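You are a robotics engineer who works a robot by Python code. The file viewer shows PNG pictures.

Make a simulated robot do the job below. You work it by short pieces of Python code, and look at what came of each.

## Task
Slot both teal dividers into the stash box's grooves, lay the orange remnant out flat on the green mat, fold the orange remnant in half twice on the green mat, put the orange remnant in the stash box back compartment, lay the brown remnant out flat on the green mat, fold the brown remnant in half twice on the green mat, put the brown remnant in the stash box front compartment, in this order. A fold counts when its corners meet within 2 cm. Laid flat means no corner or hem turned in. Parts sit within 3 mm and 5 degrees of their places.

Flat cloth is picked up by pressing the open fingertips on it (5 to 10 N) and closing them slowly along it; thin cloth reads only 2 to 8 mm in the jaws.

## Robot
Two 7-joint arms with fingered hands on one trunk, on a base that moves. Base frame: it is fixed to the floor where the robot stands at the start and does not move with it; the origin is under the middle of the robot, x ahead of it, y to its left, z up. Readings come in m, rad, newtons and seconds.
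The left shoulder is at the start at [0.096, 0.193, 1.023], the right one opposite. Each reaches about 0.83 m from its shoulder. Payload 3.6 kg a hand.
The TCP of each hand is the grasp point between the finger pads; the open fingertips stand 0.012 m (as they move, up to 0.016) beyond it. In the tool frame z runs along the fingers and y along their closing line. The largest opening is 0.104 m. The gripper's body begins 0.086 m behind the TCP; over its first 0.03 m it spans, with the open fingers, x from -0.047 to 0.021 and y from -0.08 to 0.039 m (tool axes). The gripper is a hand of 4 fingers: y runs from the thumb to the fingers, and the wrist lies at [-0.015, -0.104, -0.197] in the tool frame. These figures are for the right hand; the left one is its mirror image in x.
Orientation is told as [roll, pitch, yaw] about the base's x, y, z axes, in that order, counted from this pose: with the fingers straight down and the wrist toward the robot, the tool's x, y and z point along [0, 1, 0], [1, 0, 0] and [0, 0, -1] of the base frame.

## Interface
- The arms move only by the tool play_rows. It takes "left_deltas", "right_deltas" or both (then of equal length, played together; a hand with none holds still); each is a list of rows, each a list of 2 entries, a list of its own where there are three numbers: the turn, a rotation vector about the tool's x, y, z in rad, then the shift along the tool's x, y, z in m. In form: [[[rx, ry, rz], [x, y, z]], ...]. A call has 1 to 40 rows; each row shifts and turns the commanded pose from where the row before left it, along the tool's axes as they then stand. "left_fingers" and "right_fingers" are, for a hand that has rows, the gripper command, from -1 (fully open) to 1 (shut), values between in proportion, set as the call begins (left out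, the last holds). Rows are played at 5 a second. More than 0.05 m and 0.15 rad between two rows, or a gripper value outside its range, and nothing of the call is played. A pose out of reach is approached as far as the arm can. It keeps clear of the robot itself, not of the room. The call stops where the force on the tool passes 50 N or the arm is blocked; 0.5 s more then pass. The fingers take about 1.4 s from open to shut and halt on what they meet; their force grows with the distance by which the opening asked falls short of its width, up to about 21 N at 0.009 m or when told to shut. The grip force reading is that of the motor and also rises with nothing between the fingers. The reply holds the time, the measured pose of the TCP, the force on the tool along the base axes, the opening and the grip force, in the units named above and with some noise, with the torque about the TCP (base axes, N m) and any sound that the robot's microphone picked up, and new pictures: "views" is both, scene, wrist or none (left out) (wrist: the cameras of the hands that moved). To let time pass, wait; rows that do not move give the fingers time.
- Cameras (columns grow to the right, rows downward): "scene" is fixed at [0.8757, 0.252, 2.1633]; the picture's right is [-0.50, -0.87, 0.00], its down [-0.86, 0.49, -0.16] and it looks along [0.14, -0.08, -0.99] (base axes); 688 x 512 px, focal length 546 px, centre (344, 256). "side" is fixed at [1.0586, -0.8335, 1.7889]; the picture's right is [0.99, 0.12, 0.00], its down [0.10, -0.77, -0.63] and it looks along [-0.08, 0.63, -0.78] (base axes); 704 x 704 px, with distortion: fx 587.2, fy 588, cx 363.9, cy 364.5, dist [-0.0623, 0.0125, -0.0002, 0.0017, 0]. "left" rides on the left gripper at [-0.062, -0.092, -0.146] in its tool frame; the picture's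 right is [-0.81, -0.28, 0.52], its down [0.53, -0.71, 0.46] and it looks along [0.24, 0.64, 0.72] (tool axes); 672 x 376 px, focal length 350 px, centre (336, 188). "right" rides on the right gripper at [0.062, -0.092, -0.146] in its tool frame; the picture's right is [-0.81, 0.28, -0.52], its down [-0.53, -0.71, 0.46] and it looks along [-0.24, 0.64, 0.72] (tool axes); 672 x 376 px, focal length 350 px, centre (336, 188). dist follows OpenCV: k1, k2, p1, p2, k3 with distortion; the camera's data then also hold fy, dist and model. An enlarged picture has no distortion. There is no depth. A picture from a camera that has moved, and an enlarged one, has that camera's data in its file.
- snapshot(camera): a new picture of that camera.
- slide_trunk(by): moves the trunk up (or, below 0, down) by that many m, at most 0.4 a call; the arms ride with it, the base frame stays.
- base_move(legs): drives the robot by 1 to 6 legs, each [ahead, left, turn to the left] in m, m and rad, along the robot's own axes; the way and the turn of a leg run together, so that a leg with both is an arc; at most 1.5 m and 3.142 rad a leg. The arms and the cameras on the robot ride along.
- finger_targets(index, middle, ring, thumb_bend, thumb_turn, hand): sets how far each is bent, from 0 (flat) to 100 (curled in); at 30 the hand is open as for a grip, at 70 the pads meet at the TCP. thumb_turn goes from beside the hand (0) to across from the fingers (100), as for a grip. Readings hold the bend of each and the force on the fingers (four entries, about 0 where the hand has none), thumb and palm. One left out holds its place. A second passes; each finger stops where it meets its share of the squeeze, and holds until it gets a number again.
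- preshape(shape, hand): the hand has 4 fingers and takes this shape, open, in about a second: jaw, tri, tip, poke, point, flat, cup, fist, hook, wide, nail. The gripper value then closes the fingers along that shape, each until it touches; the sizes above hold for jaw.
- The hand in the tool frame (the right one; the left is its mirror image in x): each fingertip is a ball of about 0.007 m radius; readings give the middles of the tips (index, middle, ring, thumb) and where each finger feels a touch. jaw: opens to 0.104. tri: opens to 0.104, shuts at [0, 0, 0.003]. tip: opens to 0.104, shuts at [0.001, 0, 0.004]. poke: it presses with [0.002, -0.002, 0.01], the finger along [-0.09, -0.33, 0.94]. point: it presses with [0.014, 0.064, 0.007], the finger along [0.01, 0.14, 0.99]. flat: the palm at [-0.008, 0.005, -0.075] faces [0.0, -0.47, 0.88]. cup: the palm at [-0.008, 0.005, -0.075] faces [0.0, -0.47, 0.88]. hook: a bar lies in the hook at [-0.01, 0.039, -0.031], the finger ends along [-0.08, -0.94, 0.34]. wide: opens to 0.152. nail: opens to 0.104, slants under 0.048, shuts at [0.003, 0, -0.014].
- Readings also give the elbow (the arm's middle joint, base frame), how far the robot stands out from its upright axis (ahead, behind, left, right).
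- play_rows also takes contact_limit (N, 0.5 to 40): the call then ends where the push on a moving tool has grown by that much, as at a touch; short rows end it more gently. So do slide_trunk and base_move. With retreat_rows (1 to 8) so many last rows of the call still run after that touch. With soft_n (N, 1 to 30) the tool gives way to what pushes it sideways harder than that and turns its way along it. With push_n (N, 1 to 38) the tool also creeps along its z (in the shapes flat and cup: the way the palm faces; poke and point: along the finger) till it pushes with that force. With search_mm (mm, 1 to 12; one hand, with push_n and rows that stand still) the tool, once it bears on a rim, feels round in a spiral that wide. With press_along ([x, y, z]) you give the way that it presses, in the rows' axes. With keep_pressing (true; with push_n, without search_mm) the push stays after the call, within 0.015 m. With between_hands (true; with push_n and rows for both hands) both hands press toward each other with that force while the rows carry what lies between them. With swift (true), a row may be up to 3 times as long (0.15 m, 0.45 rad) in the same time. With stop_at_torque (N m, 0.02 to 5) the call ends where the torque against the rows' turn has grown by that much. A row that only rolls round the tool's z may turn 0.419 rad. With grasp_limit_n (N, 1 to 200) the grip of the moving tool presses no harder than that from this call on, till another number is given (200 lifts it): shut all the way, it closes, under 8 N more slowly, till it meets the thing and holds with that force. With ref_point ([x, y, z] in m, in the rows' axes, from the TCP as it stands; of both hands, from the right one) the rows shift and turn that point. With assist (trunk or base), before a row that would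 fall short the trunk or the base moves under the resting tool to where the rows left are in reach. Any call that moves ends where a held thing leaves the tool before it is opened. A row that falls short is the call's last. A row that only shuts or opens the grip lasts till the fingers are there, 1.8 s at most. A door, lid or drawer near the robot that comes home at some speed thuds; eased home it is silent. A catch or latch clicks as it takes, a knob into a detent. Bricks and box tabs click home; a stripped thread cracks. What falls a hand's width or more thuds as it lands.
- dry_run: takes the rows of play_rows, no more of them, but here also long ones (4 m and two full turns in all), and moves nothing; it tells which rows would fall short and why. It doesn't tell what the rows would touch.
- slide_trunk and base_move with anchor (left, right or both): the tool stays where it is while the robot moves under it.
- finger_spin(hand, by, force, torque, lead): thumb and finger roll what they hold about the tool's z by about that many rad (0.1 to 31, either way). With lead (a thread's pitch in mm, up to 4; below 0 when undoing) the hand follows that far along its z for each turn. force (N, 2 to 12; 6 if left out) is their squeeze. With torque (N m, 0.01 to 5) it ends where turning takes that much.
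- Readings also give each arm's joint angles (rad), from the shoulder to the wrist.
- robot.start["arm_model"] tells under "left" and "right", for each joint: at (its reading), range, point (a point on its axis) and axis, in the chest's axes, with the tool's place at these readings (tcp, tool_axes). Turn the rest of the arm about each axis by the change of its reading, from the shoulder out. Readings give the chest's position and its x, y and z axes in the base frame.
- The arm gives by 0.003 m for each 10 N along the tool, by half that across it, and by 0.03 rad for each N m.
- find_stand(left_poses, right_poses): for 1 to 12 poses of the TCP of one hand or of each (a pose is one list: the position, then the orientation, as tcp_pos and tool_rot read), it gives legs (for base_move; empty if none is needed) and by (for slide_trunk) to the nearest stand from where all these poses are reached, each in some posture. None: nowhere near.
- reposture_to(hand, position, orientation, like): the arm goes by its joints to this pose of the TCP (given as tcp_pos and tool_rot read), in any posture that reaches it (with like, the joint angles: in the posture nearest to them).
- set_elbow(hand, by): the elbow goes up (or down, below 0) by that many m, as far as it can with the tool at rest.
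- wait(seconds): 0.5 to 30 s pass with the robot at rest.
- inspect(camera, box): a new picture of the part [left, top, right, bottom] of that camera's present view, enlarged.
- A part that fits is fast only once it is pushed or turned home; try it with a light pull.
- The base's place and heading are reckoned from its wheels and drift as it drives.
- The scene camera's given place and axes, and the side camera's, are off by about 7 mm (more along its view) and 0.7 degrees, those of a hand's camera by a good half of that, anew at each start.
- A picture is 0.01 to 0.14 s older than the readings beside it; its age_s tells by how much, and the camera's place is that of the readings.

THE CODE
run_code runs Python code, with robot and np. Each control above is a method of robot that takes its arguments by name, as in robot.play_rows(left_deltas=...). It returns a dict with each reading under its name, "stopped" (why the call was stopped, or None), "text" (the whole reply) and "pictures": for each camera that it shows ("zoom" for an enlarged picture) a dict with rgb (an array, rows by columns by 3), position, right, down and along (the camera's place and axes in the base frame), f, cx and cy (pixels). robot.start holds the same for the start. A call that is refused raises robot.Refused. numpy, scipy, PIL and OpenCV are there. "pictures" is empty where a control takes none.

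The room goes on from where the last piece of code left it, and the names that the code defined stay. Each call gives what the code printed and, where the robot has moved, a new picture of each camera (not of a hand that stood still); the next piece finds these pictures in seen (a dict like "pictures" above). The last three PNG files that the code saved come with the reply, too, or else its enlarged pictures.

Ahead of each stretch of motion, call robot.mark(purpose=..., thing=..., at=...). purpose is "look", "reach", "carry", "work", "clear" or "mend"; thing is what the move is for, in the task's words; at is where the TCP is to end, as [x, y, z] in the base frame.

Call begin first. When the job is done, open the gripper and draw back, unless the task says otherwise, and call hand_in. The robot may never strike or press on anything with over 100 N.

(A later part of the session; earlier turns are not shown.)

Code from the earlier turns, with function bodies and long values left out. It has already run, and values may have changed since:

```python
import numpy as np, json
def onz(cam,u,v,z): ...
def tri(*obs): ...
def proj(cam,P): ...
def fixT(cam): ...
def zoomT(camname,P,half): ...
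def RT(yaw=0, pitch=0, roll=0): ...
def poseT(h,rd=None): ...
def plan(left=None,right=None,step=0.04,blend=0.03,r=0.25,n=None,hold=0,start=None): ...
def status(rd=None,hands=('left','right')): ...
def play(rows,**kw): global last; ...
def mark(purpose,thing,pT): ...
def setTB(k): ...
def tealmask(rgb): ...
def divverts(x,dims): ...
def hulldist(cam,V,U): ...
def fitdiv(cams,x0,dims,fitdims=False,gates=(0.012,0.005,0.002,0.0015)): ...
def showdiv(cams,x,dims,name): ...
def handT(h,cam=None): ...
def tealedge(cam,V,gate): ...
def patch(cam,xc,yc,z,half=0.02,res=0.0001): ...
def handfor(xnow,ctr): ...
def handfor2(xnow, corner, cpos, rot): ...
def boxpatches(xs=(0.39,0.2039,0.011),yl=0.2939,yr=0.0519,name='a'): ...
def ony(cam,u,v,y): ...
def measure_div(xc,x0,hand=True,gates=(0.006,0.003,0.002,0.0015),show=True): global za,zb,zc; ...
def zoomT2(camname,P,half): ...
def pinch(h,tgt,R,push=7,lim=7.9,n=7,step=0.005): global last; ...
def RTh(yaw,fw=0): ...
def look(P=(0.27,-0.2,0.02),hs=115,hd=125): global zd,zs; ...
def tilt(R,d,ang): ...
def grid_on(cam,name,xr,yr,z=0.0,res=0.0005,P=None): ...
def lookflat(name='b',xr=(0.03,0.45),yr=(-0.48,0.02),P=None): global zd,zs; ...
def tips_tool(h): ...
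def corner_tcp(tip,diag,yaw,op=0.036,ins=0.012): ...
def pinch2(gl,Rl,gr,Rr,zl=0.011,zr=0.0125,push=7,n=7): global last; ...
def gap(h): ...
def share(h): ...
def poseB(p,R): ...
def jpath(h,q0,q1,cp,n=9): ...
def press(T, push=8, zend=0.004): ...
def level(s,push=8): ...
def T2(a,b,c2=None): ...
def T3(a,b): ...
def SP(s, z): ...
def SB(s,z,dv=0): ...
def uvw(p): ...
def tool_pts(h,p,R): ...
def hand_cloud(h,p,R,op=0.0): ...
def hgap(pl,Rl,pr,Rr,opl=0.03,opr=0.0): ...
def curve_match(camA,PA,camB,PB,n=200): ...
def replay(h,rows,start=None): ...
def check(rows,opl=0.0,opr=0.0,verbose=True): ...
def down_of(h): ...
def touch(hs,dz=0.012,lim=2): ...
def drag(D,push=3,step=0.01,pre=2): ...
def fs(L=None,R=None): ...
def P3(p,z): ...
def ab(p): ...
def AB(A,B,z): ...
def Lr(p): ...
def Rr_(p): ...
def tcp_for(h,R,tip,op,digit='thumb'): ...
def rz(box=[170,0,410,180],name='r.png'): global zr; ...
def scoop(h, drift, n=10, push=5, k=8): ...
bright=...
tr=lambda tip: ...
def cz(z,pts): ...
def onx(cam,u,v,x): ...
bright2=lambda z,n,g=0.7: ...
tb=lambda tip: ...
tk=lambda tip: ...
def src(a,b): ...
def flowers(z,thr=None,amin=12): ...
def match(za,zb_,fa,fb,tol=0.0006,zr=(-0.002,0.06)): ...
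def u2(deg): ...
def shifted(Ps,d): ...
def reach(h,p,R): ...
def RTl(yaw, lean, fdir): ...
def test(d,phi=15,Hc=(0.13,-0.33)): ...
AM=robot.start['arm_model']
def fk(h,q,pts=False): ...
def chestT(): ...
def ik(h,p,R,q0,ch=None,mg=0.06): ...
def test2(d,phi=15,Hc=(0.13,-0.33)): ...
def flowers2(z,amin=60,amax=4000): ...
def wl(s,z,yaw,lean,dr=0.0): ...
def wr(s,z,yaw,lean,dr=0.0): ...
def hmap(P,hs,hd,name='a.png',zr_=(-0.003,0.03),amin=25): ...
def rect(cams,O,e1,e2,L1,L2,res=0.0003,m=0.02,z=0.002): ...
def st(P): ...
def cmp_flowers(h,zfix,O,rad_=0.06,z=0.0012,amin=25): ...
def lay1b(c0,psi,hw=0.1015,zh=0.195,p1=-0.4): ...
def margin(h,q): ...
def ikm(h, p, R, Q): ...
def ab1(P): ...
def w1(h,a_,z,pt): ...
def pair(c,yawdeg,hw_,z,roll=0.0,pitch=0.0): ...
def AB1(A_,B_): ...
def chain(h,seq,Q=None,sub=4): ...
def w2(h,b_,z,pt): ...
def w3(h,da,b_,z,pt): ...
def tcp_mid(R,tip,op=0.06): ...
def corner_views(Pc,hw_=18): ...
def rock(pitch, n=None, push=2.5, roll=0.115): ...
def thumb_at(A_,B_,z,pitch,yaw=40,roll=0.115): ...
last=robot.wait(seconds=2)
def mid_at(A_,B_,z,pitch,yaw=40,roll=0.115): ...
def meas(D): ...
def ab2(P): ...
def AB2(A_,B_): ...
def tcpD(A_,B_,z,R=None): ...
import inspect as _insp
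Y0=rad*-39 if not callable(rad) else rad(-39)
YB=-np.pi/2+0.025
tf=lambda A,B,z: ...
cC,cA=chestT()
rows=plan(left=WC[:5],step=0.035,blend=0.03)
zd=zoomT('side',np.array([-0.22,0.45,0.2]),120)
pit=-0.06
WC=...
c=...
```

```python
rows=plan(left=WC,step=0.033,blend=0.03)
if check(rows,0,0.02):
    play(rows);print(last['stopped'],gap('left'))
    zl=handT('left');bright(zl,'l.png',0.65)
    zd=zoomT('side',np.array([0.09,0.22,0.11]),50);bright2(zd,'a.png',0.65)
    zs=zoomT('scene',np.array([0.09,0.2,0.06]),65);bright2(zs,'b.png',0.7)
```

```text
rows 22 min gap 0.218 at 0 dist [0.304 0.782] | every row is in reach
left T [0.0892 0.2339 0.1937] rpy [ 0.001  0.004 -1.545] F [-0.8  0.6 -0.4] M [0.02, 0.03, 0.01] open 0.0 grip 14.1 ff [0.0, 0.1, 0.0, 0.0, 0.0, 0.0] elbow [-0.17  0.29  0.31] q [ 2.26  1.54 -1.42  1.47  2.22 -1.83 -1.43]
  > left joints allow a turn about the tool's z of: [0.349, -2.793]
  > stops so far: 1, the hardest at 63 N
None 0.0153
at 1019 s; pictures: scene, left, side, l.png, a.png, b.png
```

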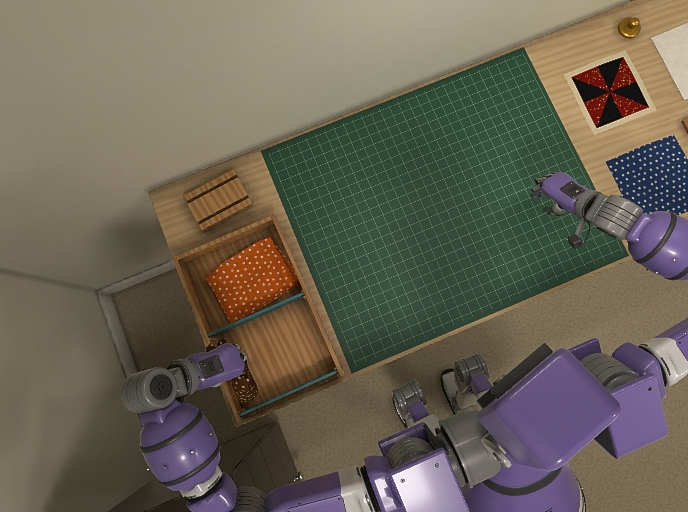

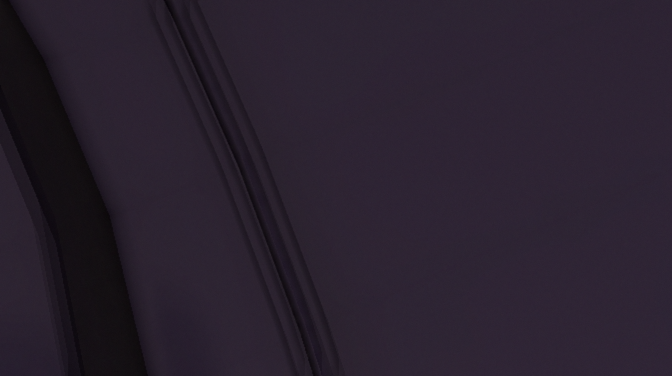

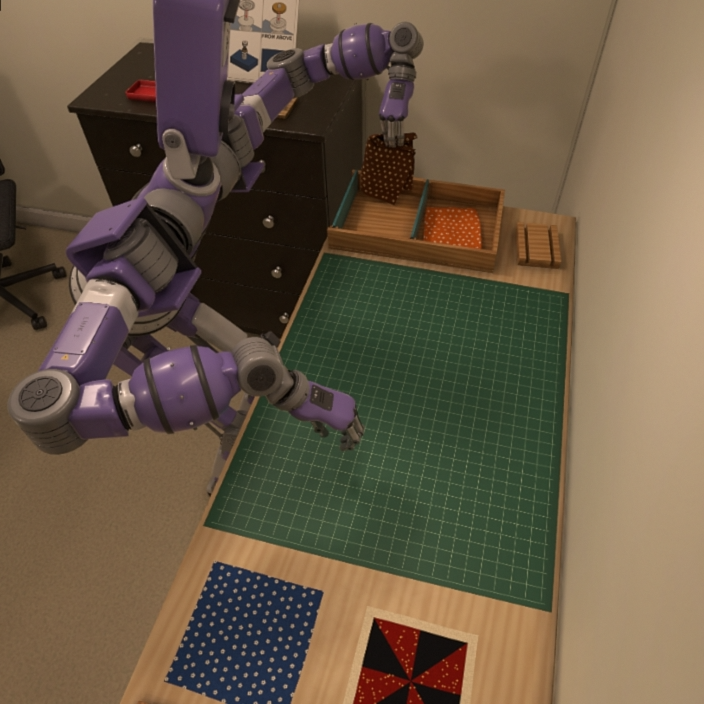

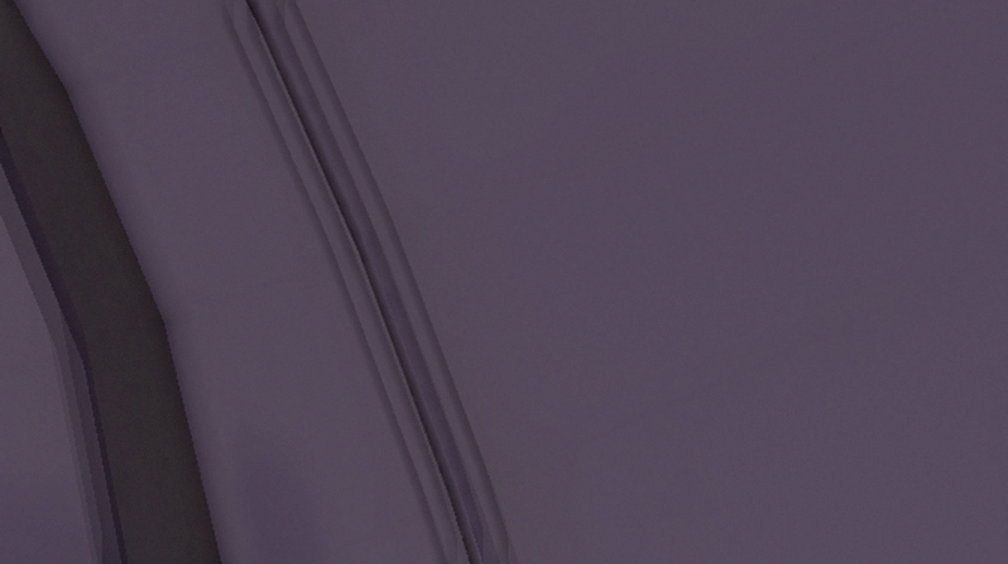

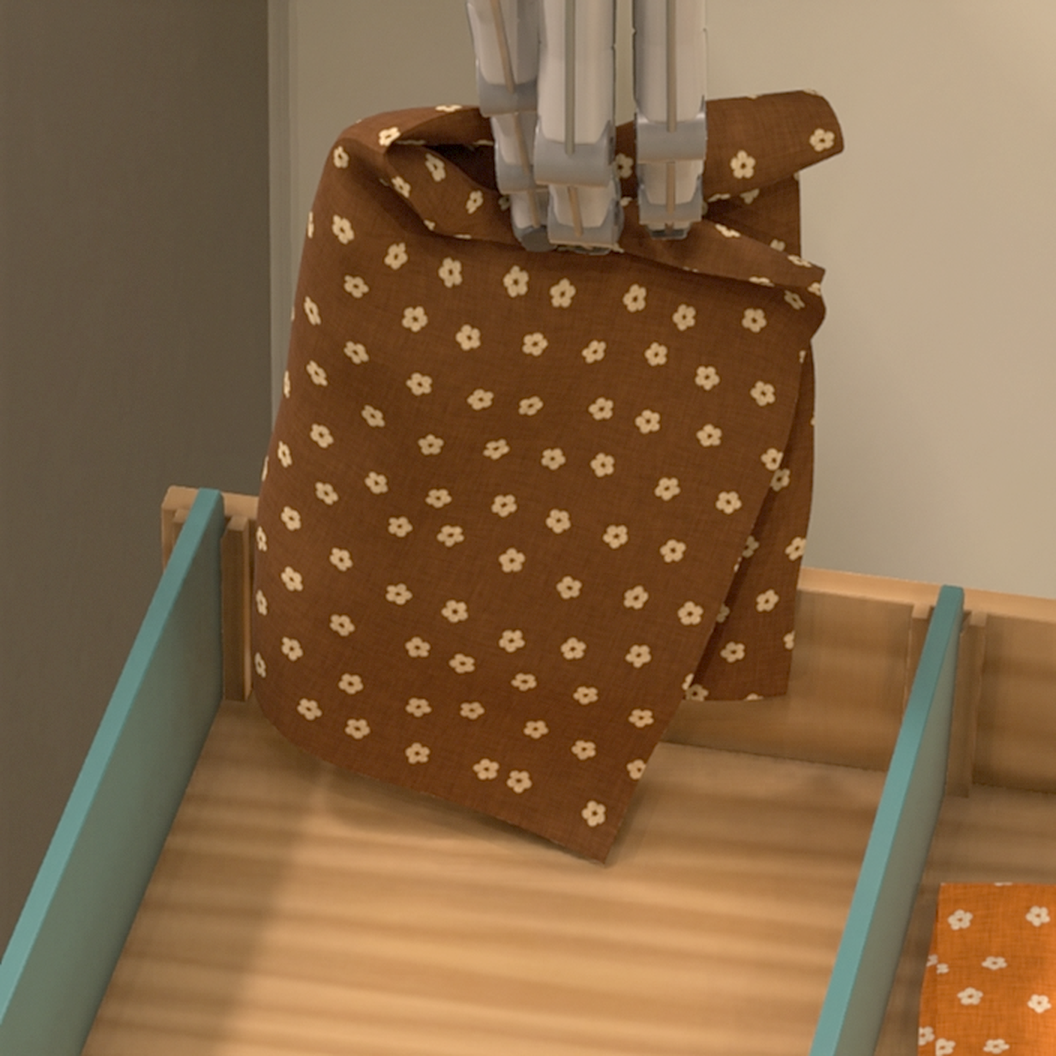

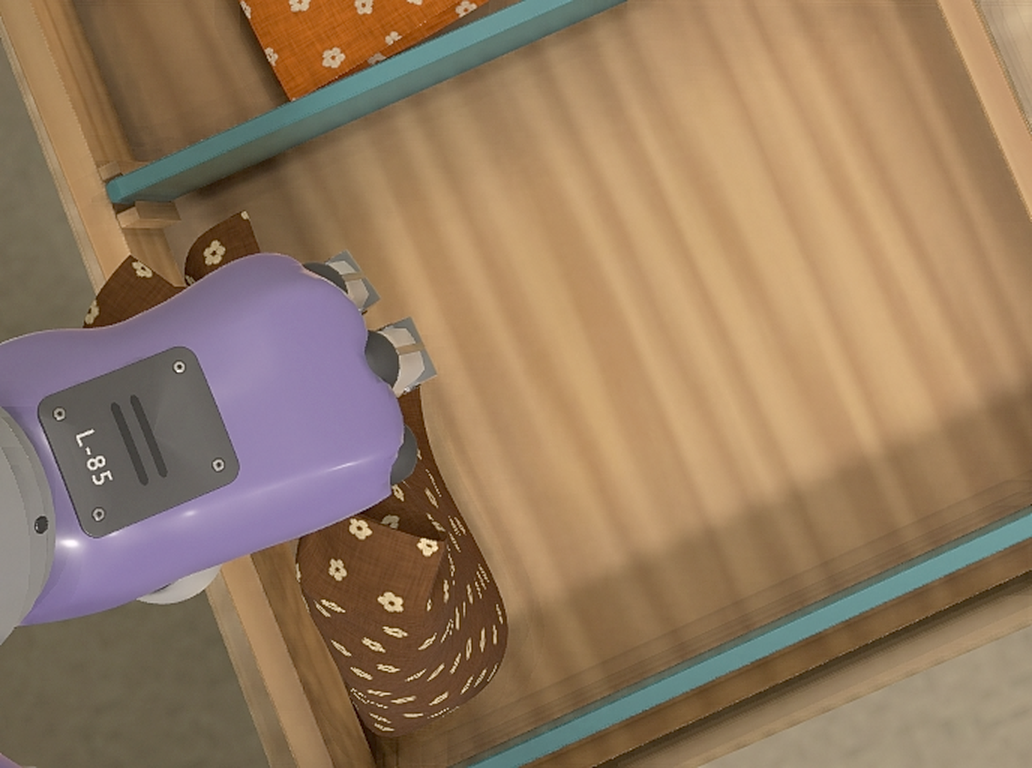

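```python
tcp=poseT('left')[0]
for nm,(u,v) in dict(N=(607,863),W=(787,695),foldbot=(256,700),Bc=(825,280),Tc=(840,140)).items():
    print(nm)
    for z in ([0.01,0.02,0.03,0.04,0.05,0.06,0.07,0.08] if nm in('N','W','foldbot') else [0.16,0.17,0.18,0.19,0.2]):
        p=onz(zd,u/1.5,v/1.5,z);print('   ',p.round(3),round(np.linalg.norm(p-tcp),3), (proj(zs,p)[0]*1.5).round())
```

```text
N
    [0.11  0.233 0.01 ] 0.185 [417. 361.]
    [0.113 0.22  0.02 ] 0.176 [450. 336.]
    [0.115 0.206 0.03 ] 0.168 [483. 310.]
    [0.118 0.193 0.04 ] 0.162 [517. 285.]
    [0.12  0.179 0.05 ] 0.157 [551. 259.]
    [0.123 0.166 0.06 ] 0.154 [586. 233.]
    [0.126 0.153 0.07 ] 0.152 [621. 206.]
    [0.128 0.139 0.08 ] 0.153 [657. 179.]
W
    [0.141 0.315 0.01 ] 0.207 [125. 371.]
    [0.143 0.301 0.02 ] 0.194 [159. 346.]
    [0.145 0.286 0.03 ] 0.181 [193. 321.]
    [0.148 0.272 0.04 ] 0.169 [228. 295.]
    [0.15  0.258 0.05 ] 0.158 [264. 269.]
    [0.152 0.244 0.06 ] 0.148 [299. 243.]
    [0.154 0.23  0.07 ] 0.14 [336. 216.]
    [0.157 0.215 0.08 ] 0.134 [373. 189.]
foldbot
    [0.005 0.279 0.01 ] 0.207 [397. 756.]
    [0.009 0.266 0.02 ] 0.194 [430. 729.]
    [0.012 0.252 0.03 ] 0.182 [464. 702.]
    [0.016 0.238 0.04 ] 0.17 [499. 675.]
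    [0.02  0.224 0.05 ] 0.16 [533. 647.]
    [0.023 0.21  0.06 ] 0.151 [569. 619.]
    [0.027 0.196 0.07 ] 0.143 [604. 590.]
    [0.031 0.183 0.08 ] 0.138 [641. 561.]
Bc
    [0.151 0.267 0.16 ] 0.078 [141. 281.]
    [0.153 0.251 0.17 ] 0.071 [186. 248.]
    [0.156 0.235 0.18 ] 0.068 [232. 215.]
    [0.159 0.219 0.19 ] 0.071 [279. 181.]
    [0.161 0.202 0.2  ] 0.079 [326. 147.]
Tc
    [0.142 0.329 0.16 ] 0.114 [-67. 402.]
    [0.145 0.312 0.17 ] 0.099 [-21. 368.]
    [0.148 0.295 0.18 ] 0.086 [ 27. 334.]
    [0.15  0.278 0.19 ] 0.076 [ 74. 300.]
    [0.153 0.261 0.2  ] 0.07 [123. 265.]
at 1019 s; pictures: none, as the robot has not moved
```

```python
print(AM['left']['range']);print(last['text'][-900:])
p0,R0_=poseT('left')
for pit in (0.3,0.6,0.9):
    rows=plan(left=[((0.1,0.225,0.195),RT(YB,pit))],step=0.04)
    print(pit,robot.dry_run(**rows)['text'][:700])
```

```text
[[-1.15192, 2.96706], [-0.40143, 2.56563], [-2.56563, 2.56563], [0.03491, 2.51327], [-2.86234, 2.86234], [-2.00713, 2.00713], [-3.00197, 3.00197]]
294]
right_tcp_pos: [0.9323, -0.3046, 0.9184]
right_tool_rot: [0.005, -0.002, 0.047]
right_force: [-0.3, -0.5, 1.2]
right_moment: [0.01, -0.03, 0.01]
right_opening: 0.0201
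right_gripper_force: 0.1
right_shape: jaw
right_bend: [63.0, 62.0, 62.0, 62.0, 100.0]
right_finger forces: [0.0, 0.0, 0.1, 0.1, 0.0, 0.1]
right_fingertips: [[0.0061, 0.0166, 0.0035], [-0.0111, 0.0172, 0.0047], [-0.027, 0.0168, 0.0005], [0.0, -0.0187, 0.0034]]
right_joint angles: [2.55, 1.581, -2.016, 2.217, 1.232, -0.99, 0.565]
right_elbow: [0.5625, -0.4429, 1.1174]
left joints allow a turn about the tool's z of: [0.349, -2.793]
trunk travel left (down, up): [-0.35, 0.186]
robot x, y, heading: [0.5192, 0.073, -0.123]
stands out: [0.512, 0.273, 0.631, 0.57]
chest position: [0.5823, 0.0651, 1.1307]
chest axes: [[0.8463, -0.1058, -0.522], [0.124, 0.9923, 0.0], [0.518, -0.0647, 0.8529]]
stops so far: 1, the hardest at 63 N
0.3 every row is in reach
left fingertips at the last pose, as now bent (base frame): [[0.958, 0.457, 1.013], [0.971, 0.456, 1.013], [0.989, 0.458, 1.016], [0.963, 0.472, 1.008]]
0.6 every row is in reach
left fingertips at the last pose, as now bent (base frame): [[0.958, 0.456, 1.014], [0.971, 0.455, 1.014], [0.989, 0.458, 1.016], [0.963, 0.469, 1.005]]
0.9 left hand would fall short: row 9 (row 9: joint 5, 6 at its end (1 is at the shoulder); short by 0.001 m and 0.07 rad; no clear posture reaches the last pose from here; it does with the base 0.1 m ahead and 0.0 to the left; it does with the tool turned by [0.262, -0.035, 0.0] rad about the base axes; with assist the robot looks for a place from which the rows are in reach)
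left fingertips at the last pose, as now bent (base frame): [[0.958, 0.456, 1.016], [0.971, 0.455, 1.015], [0.989, 0.458, 1.016], [0.962, 0.465, 1.003]]
at 1019 s; pictures: scene, side
```

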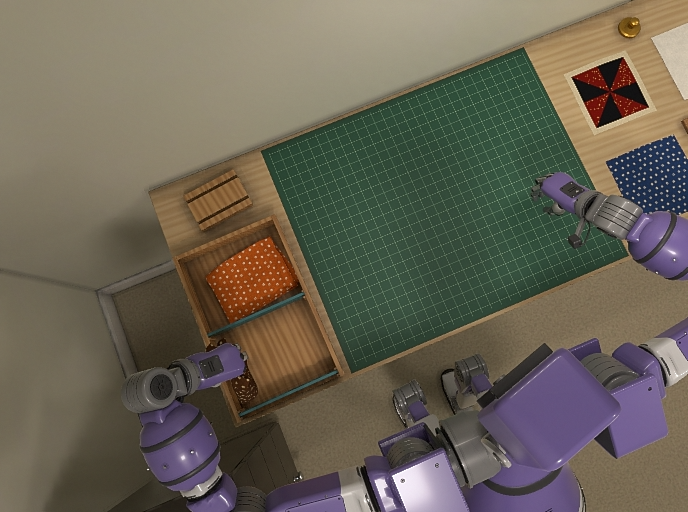

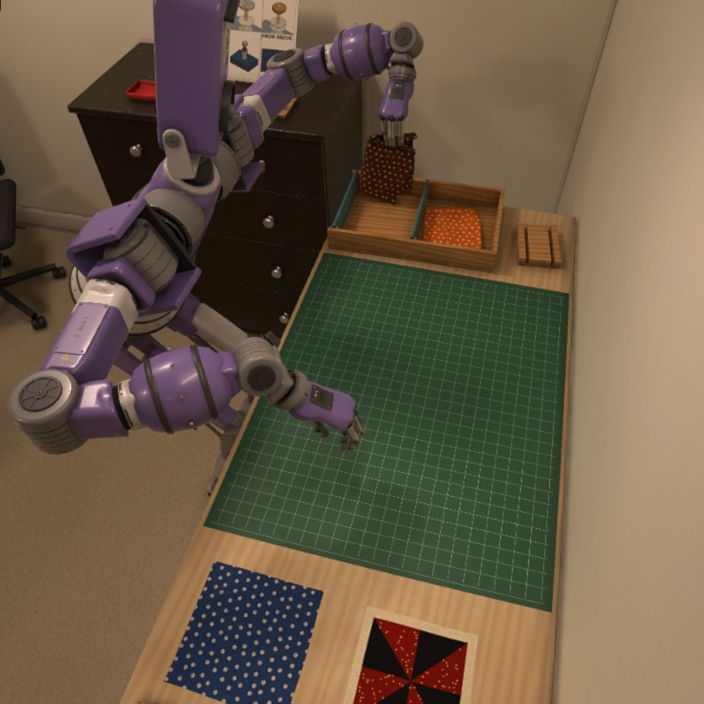

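```python
def armclear(q):
    p,R,PP=fk('left',np.array(q),True);cam=p+R@np.array([-0.062,-0.092,-0.146]);e,w=PP[3],PP[5]
    u=(e-w)/np.linalg.norm(e-w);t=(cam-w)@u;d=np.linalg.norm(cam-w-t*u)
    return 'cam along %.3f radial %.3f'%(t,d),np.round(cC+e@cA.T,3),np.round(cC+w@cA.T,3)
cC,cA=chestT()
print('now',armclear(last['left_joint angles']))
cC0=cC.copy()
for dz in (0,0.1,0.18):
    cC=cC0+[0,0,dz]
    for yaw in (YB,YB+0.15):
      for pit in (0.0,0.6,0.8):
        c=chain('left',[((0.1,0.225,0.195),RT(yaw,pit))])[0];print(dz,round(yaw,2),pit,c,armclear(c[0]))
cC=cC0
```

```text
now ('cam along 0.089 radial 0.027', array([-0.172,  0.289,  0.31 ]), array([0.102, 0.339, 0.393]))
0 -1.55 0.0 (array([ 2.62,  1.5 , -1.82,  1.46,  2.24, -1.79, -1.43]), np.float64(0.0), np.float64(0.19), 6) ('cam along 0.088 radial 0.030', array([-0.162,  0.288,  0.318]), array([0.115, 0.33 , 0.39 ]))
0 -1.55 0.6 (array([ 1.43,  1.4 , -0.69,  1.05,  2.64, -1.97, -1.59]), np.float64(0.0), np.float64(0.03), 6) ('cam along 0.089 radial 0.028', array([-0.14 ,  0.283,  0.272]), array([0.111, 0.424, 0.3  ]))
0 -1.55 0.8 (array([ 1.46,  1.38, -0.86,  0.95,  2.86, -2.01, -1.65]), np.float64(0.0029), np.float64(0.0), 6) ('cam along 0.089 radial 0.030', array([-0.134,  0.281,  0.266]), array([0.109, 0.438, 0.256]))
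0 -1.4 0.0 (array([ 2.62,  1.56, -1.78,  1.51,  2.21, -1.72, -1.3 ]), np.float64(0.0), np.float64(0.21), 6) ('cam along 0.088 radial 0.031', array([-0.179,  0.29 ,  0.31 ]), array([0.095, 0.335, 0.393]))
0 -1.4 0.6 (array([ 0.76,  1.4 ,  0.04,  1.18,  2.6 , -1.84, -1.48]), np.float64(0.0), np.float64(0.17), 6) ('cam along 0.090 radial 0.026', array([-0.17 ,  0.286,  0.256]), array([0.082, 0.423, 0.296]))
0 -1.4 0.8 (array([ 0.81,  1.26,  0.11,  1.08,  2.62, -1.93, -1.43]), np.float64(0.0), np.float64(0.08), 6) ('cam along 0.092 radial 0.017', array([-0.158,  0.276,  0.218]), array([0.079, 0.439, 0.257]))
0.1 -1.55 0.0 (array([ 2.1 ,  1.55, -1.58,  1.51,  2.22, -1.56, -1.6 ]), np.float64(0.0), np.float64(0.44), 6) ('cam along 0.077 radial 0.053', array([-0.174,  0.29 ,  0.399]), array([0.113, 0.331, 0.391]))
0.1 -1.55 0.6 (array([ 1.21,  1.33, -0.71,  0.97,  2.6 , -1.91, -1.84]), np.float64(0.0), np.float64(0.09), 6) ('cam along 0.080 radial 0.047', array([-0.135,  0.277,  0.34 ]), array([0.11 , 0.425, 0.298]))
0.1 -1.55 0.8 (array([ 1.41,  1.29, -1.09,  0.8 ,  2.86, -2.01, -1.95]), np.float64(0.0038), np.float64(0.0), 6) ('cam along 0.078 radial 0.051', array([-0.116,  0.271,  0.338]), array([0.106, 0.439, 0.26 ]))
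0.1 -1.4 0.0 (array([ 2.09,  1.6 , -1.57,  1.56,  2.21, -1.47, -1.48]), np.float64(0.0), np.float64(0.46), 6) ('cam along 0.075 radial 0.055', array([-0.19 ,  0.291,  0.4  ]), array([0.097, 0.333, 0.391]))
0.1 -1.4 0.6 (array([ 0.7 ,  1.33, -0.13,  1.11,  2.56, -1.78, -1.73]), np.float64(0.0), np.float64(0.23), 6) ('cam along 0.082 radial 0.045', array([-0.169,  0.28 ,  0.327]), array([0.081, 0.424, 0.297]))
0.1 -1.4 0.8 (array([ 0.81,  1.2 , -0.13,  0.94,  2.6 , -1.93, -1.72]), np.float64(0.0), np.float64(0.08), 6) ('cam along 0.085 radial 0.038', array([-0.152,  0.268,  0.295]), array([0.079, 0.439, 0.257]))
0.18 -1.55 0.0 (array([ 1.95,  1.51, -1.68,  1.46,  2.25, -1.37, -1.76]), np.float64(0.0), np.float64(0.61), 5) ('cam along 0.061 radial 0.070', array([-0.163,  0.288,  0.469]), array([0.112, 0.333, 0.39 ]))
0.18 -1.55 0.6 (array([ 1.25,  1.21, -0.91,  0.77,  2.58, -1.91, -2.06]), np.float64(0.0), np.float64(0.1), 6) ('cam along 0.070 radial 0.062', array([-0.111,  0.262,  0.391]), array([0.11 , 0.426, 0.299]))
0.18 -1.55 0.8 (array([ 1.37,  1.16, -1.23,  0.61,  2.86, -2.01, -2.16]), np.float64(0.0116), np.float64(0.0), 6) ('cam along 0.068 radial 0.064', array([-0.093,  0.254,  0.385]), array([0.102, 0.433, 0.268]))
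0.18 -1.4 0.0 (array([ 1.96,  1.56, -1.69,  1.52,  2.26, -1.27, -1.64]), np.float64(0.0), np.float64(0.6), 5) ('cam along 0.060 radial 0.072', array([-0.178,  0.29 ,  0.472]), array([0.097, 0.332, 0.393]))
0.18 -1.4 0.6 (array([ 0.86,  1.24, -0.45,  0.94,  2.55, -1.76, -1.93]), np.float64(0.0), np.float64(0.24), 6) ('cam along 0.073 radial 0.059', array([-0.15 ,  0.269,  0.38 ]), array([0.081, 0.423, 0.295]))
0.18 -1.4 0.8 (array([ 1.02,  1.1 , -0.5 ,  0.65,  2.58, -1.99, -1.99]), np.float64(0.0001), np.float64(0.02), 6) ('cam along 0.075 radial 0.056', array([-0.117,  0.25 ,  0.354]), array([0.081, 0.438, 0.257]))
at 1019 s; pictures: none, as the robot has not moved
```

```python
mark('carry','brown remnant',(0.090,0.095,0.032))
last=robot.slide_trunk(by=0.10,anchor='left');status()
print(last['stopped'],gap('left'));cC,cA=chestT();print(cC-cC0,armclear(last['left_joint angles']))
rows=plan(left=[((0.096,0.238,0.204),RT(YB,0.1)),((0.111,0.247,0.207),RT(YB,0.3))],step=0.02,blend=0.005)
if not last['stopped'] and check(rows,0,0.02):
    play(rows);print(last['stopped'],gap('left'),armclear(last['left_joint angles']))
    zd=zoomT('side',np.array([0.09,0.22,0.11]),50);bright2(zd,'a.png',0.65)
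    zs=zoomT('scene',np.array([0.09,0.22,0.06]),50);bright2(zs,'b.png',0.7)
```

```text
left T [0.0893 0.234  0.1933] rpy [ 0.001  0.005 -1.545] F [ 0.8  0.4 -0.3] M [-0.01, 0.01, 0.01] open 0.0 grip 13.7 ff [0.1, 0.1, 0.1, 0.2, 0.1, 0.1] elbow [-0.18  0.29  0.41] q [ 2.23  1.51 -1.87  1.44  2.24 -1.57 -1.64]
right T [ 0.1695 -0.5377  0.1979] rpy [ 0.005 -0.002  0.175] F [-1.  -0.3 -0.1] M [-0.03, 0.0, 0.03] open 0.0201 grip 0.0 ff [0.0, 0.0, 0.1, 0.0, 0.0, 0.0] elbow [-0.18 -0.72  0.4 ] q [ 2.21  1.51 -1.83  2.14  1.24 -0.96  0.56]
  > stops so far: 1, the hardest at 63 N
None 0.0153
[-0.0231 -0.0002  0.0974] ('cam along 0.076 radial 0.054', array([-0.183,  0.288,  0.404]), array([0.102, 0.338, 0.392]))
rows 7 min gap 0.667 at 0 dist [0.777 0.787] | every row is in reach
left T [0.1108 0.2474 0.2071] rpy [ 0.001 -0.301 -1.547] F [ 0.5 -0.   1.4] M [0.01, 0.01, -0.01] open 0.0 grip 14.2 ff [0.0, 0.0, 0.0, 0.1, 0.1, 0.0] elbow [-0.13  0.28  0.4 ] q [ 2.09  1.35 -1.87  1.    2.59 -1.76 -1.89]
  > left joints allow a turn about the tool's z of: [1.047, -4.712]
  > stops so far: 1, the hardest at 63 N
None 0.0139 ('cam along 0.075 radial 0.056', array([-0.135,  0.276,  0.403]), array([0.122, 0.406, 0.366]))
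at 1024 s; pictures: scene, right, left, side, a.png, b.png
```

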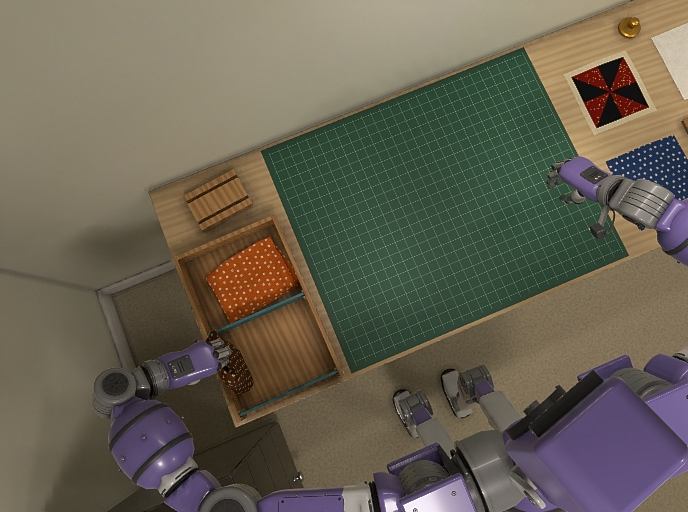

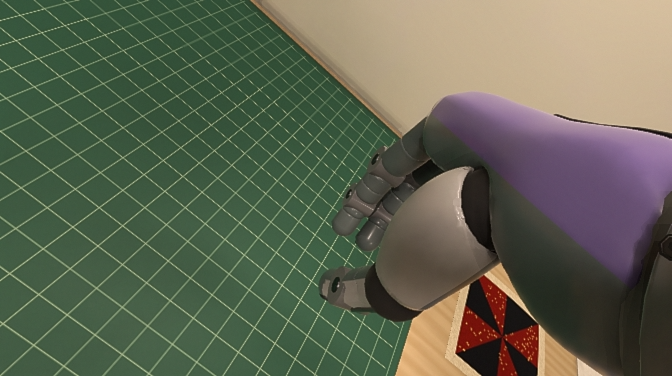

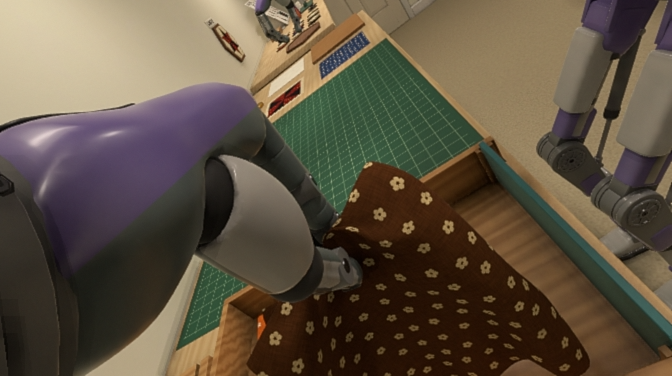

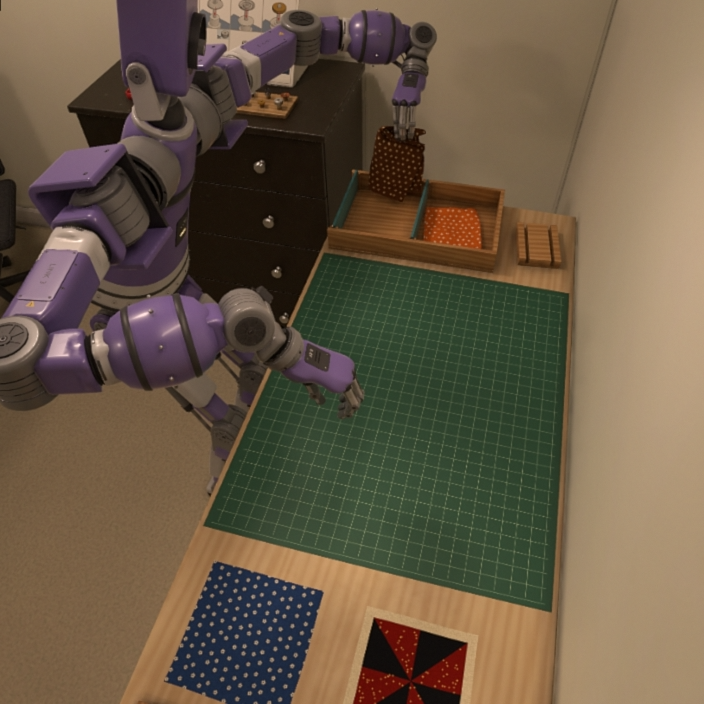

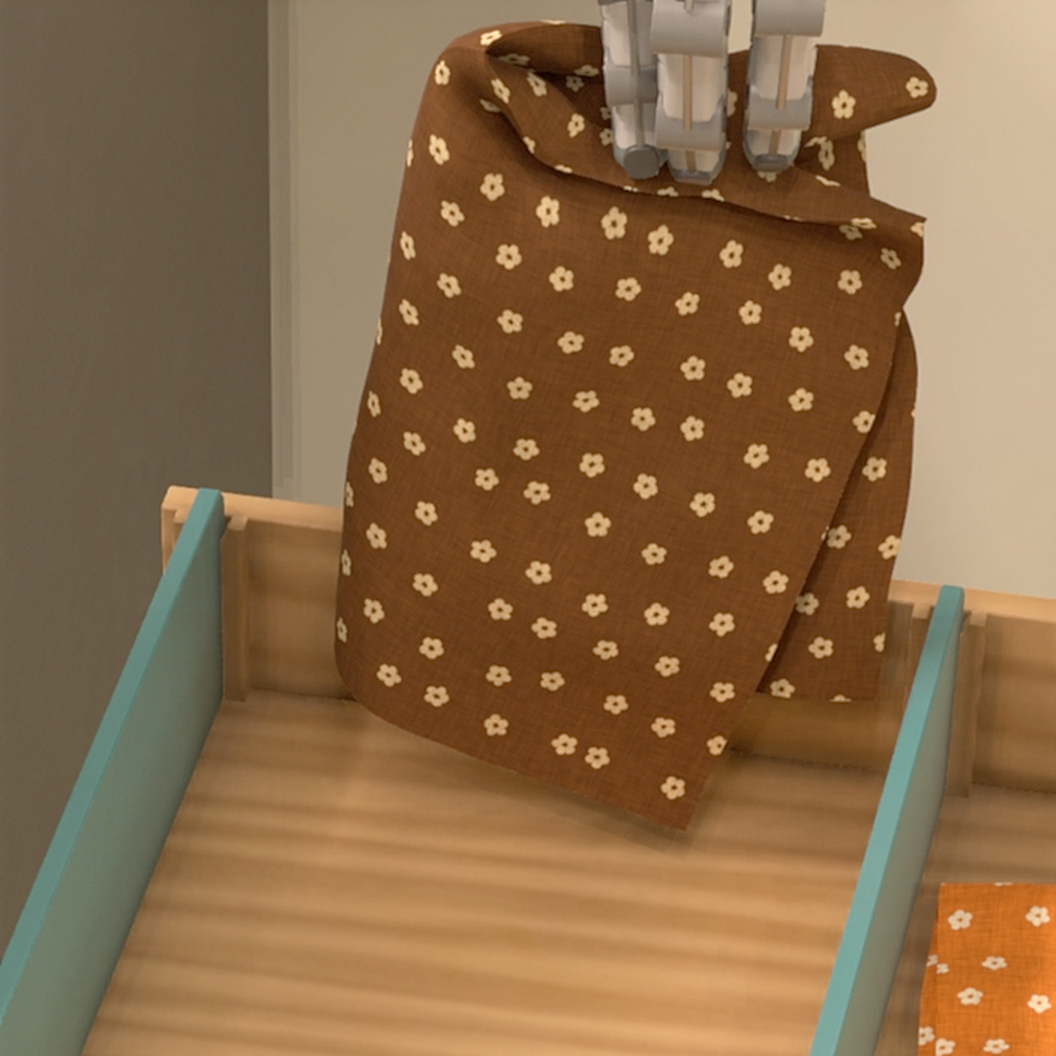

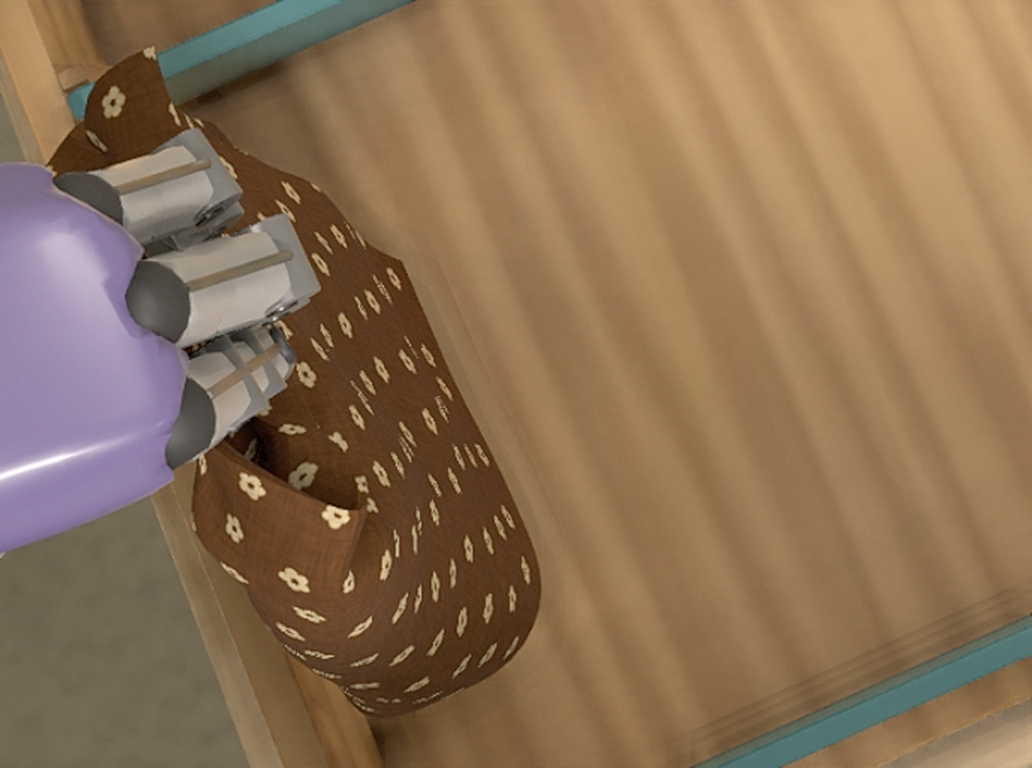

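```python
def t2(a,b,za=None,zb=None):
    r_=tri((za or zs,a[0]/1.5,a[1]/1.5),(zb or zd,b[0]/1.5,b[1]/1.5));return r_
print('N',t2((404,262),(685,829)))
print('Bc',t2((155,47),(926,218)))
print('apex',t2((362,512),(487,50)))
print('fl',t2((394,277),(673,788)),t2((526,568),(388,675)))
tcp=poseT('left')[0]
for z in (0.02,0.03,0.04,0.05,0.06):
    p=onz(zd,877/1.5,700/1.5,z);print(p.round(3),round(np.linalg.norm(p-tcp),3),(proj(zs,p)[0]*1.5).round())
zl=handT('left');bright(zl,'l.png',0.6)
```

```text
N (array([0.1286, 0.2406, 0.0182]), [0.0, 0.0])
Bc (array([0.1772, 0.2398, 0.1958]), [0.0006, 0.0006])
apex (array([0.0751, 0.2268, 0.231 ]), [0.0006, 0.0006])
fl (array([0.1252, 0.2418, 0.0293]), [0.0004, 0.0004]) (array([0.0527, 0.2322, 0.0573]), [0.0005, 0.0005])
[0.166 0.304 0.02 ] 0.203 [ 87. 216.]
[0.168 0.29  0.03 ] 0.191 [131. 184.]
[0.17  0.276 0.04 ] 0.18 [177. 151.]
[0.172 0.261 0.05 ] 0.169 [223. 118.]
[0.174 0.247 0.06 ] 0.16 [269.  84.]
at 1024 s; pictures: l.png
```

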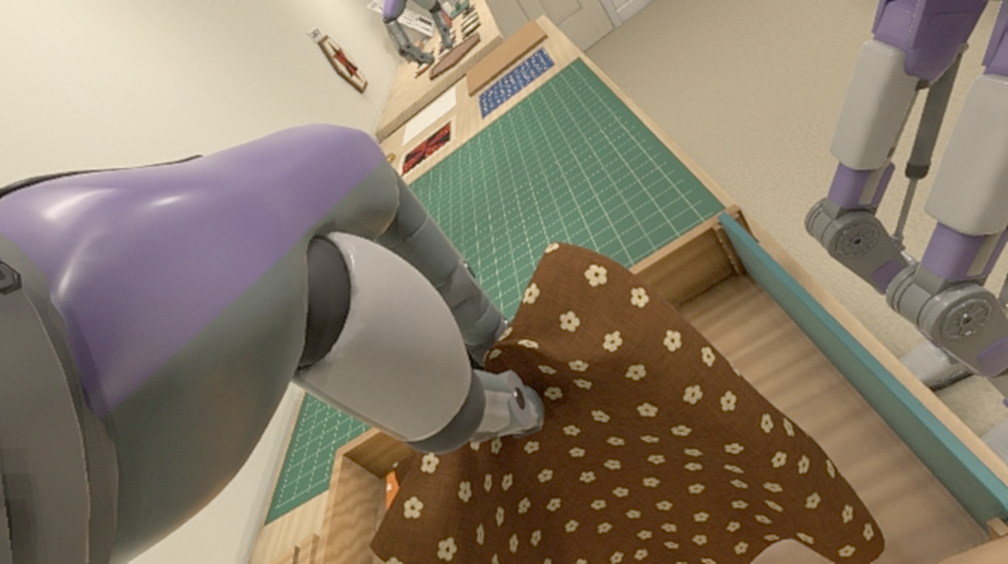

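```python
WL=[((0.112,0.262,0.205),RT(YB,0.3)),((0.112,0.260,0.194),RT(YB,0.3)),((0.104,0.243,0.184),RT(YB,0.3)),((0.086,0.232,0.167),RT(YB,0.3))]
rows=plan(left=WL,step=0.012,blend=0.004)
if check(rows,0,0.02):
    play(rows);print(last['stopped'],gap('left'))
    zd=zoomT('side',np.array([0.09,0.22,0.09]),46);bright2(zd,'a.png',0.65)
    zs=zoomT('scene',np.array([0.09,0.22,0.06]),50);bright2(zs,'b.png',0.7)
```

```text
rows 8 min gap 0.68 at 7 dist [0.775 0.801] | every row is in reach
left T [0.0868 0.2315 0.1679] rpy [ 0.    -0.299 -1.546] F [ 0.   0.5 -0.4] M [0.0, 0.01, -0.02] open 0.0 grip 14.1 ff [0.1, 0.1, 0.0, 0.1, 0.1, 0.0] elbow [-0.16  0.29  0.39] q [ 2.    1.44 -1.87  1.18  2.58 -1.62 -1.92]
  > left joints allow a turn about the tool's z of: [1.222, -4.538]
  > stops so far: 1, the hardest at 63 N
None 0.0139
at 1026 s; pictures: scene, left, side, a.png, b.png
```

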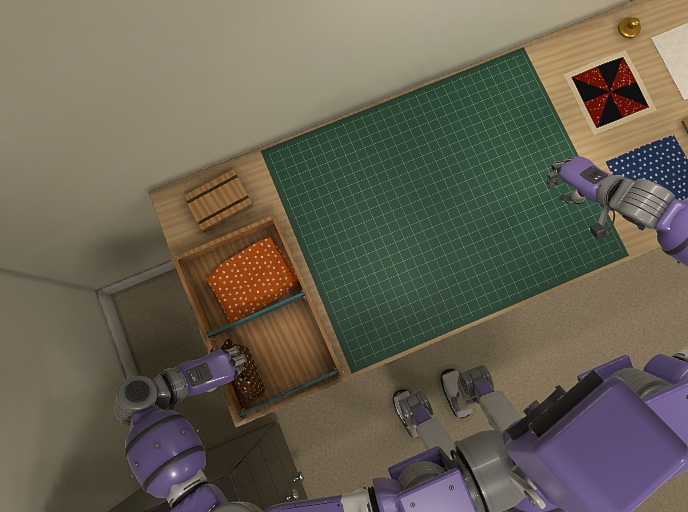

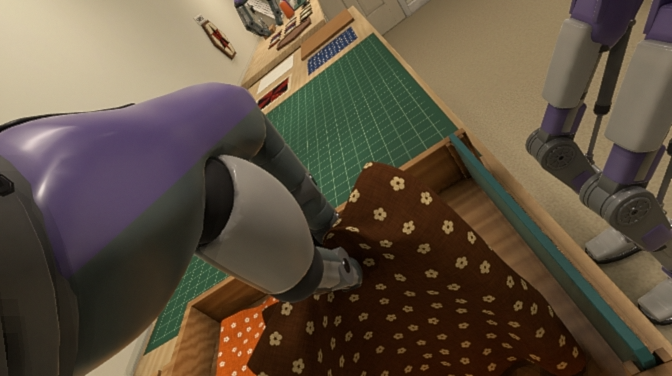

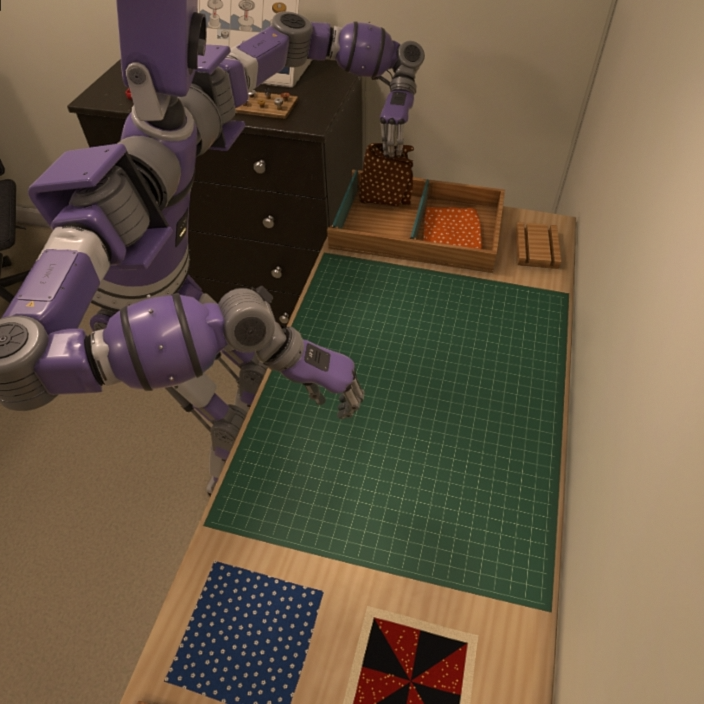

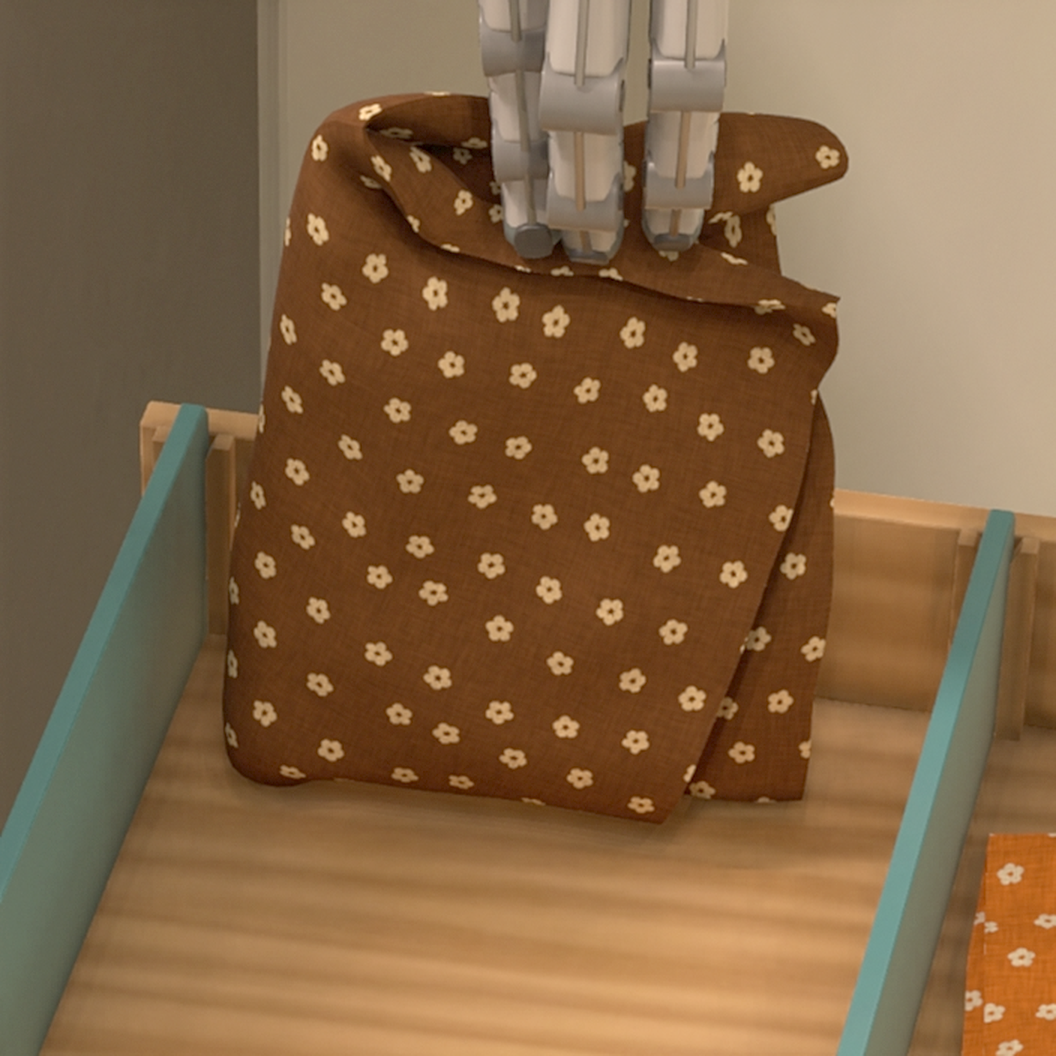

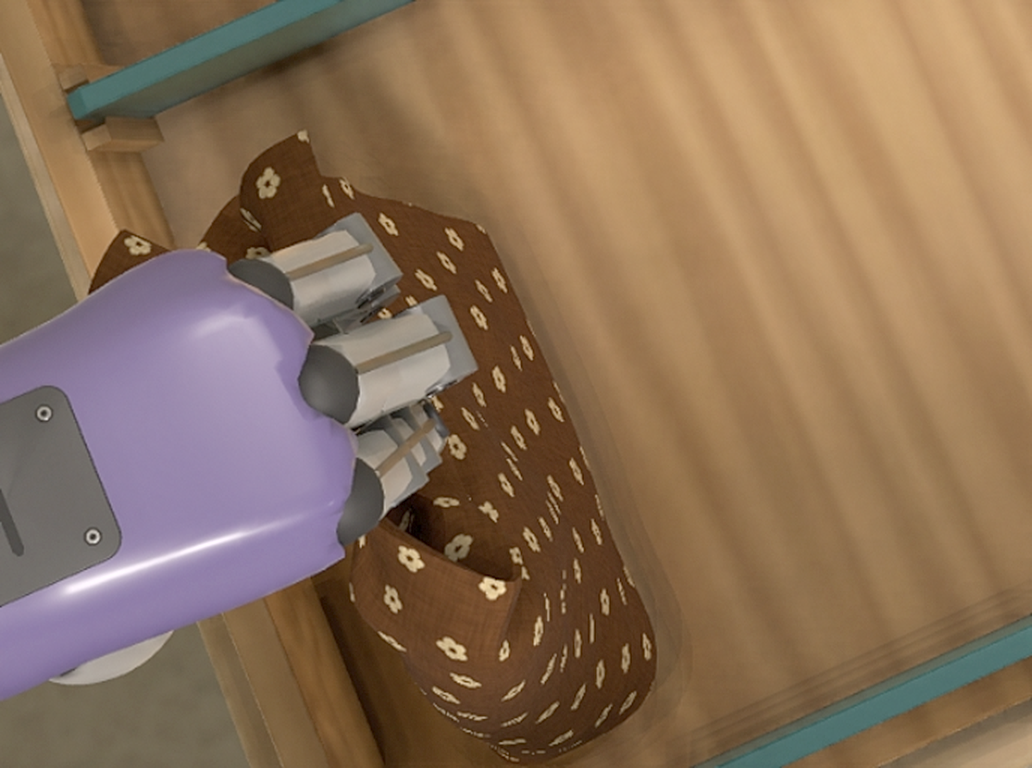

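```python
print('hemfl low',t2((481,228),(690,775)))
print('fl',t2((500,280),(641,805)),t2((453,238),(692,698)),t2((387,223),(733,573)),t2((347,186),(781,517)))
print('Bc',t2((307,131),(839,298)),'Tc',t2((122,231),(845,175)),'apex',t2((517,578),(365,126)))
for z in (0.007,0.012,0.02):
    p=onz(zd,803/1.5,799/1.5,z);print('W',p.round(3),(proj(zs,p)[0]*1.5).round())
print('belly hem',onz(zd,667/1.5,820/1.5,0.012),'loop',onz(zd,228/1.5,760/1.5,0.02),onz(zd,290/1.5,785/1.5,0.008))
zl=handT('left');bright(zl,'l.png',0.55)
zd2=zoomT('side',np.array([0.13,0.24,0.02]),22);bright2(zd2,'a.png',0.55)
```

```text
hemfl low (array([0.1279, 0.2189, 0.0333]), [0.0001, 0.0001])
fl (array([0.1161, 0.2211, 0.0214]), [0.0, 0.0]) (array([0.1269, 0.2224, 0.0517]), [0.0003, 0.0003]) (array([0.1337, 0.2296, 0.0813]), [0.0003, 0.0003]) (array([0.1435, 0.2322, 0.0958]), [0.0003, 0.0003])
Bc (array([0.1535, 0.2249, 0.1566]), [0.0007, 0.0007]) Tc (array([0.1475, 0.2662, 0.1608]), [0.0005, 0.0005]) apex (array([0.0517, 0.2108, 0.1912]), [0.0, 0.0])
W [0.149 0.252 0.007] [337. 197.]
W [0.15  0.245 0.012] [358. 181.]
W [0.152 0.234 0.02 ] [392. 156.]
belly hem [0.1209 0.2295 0.012 ] loop [0.0177 0.2167 0.02  ] [0.0301 0.2268 0.008 ]
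at 1026 s; pictures: l.png, a.png
```

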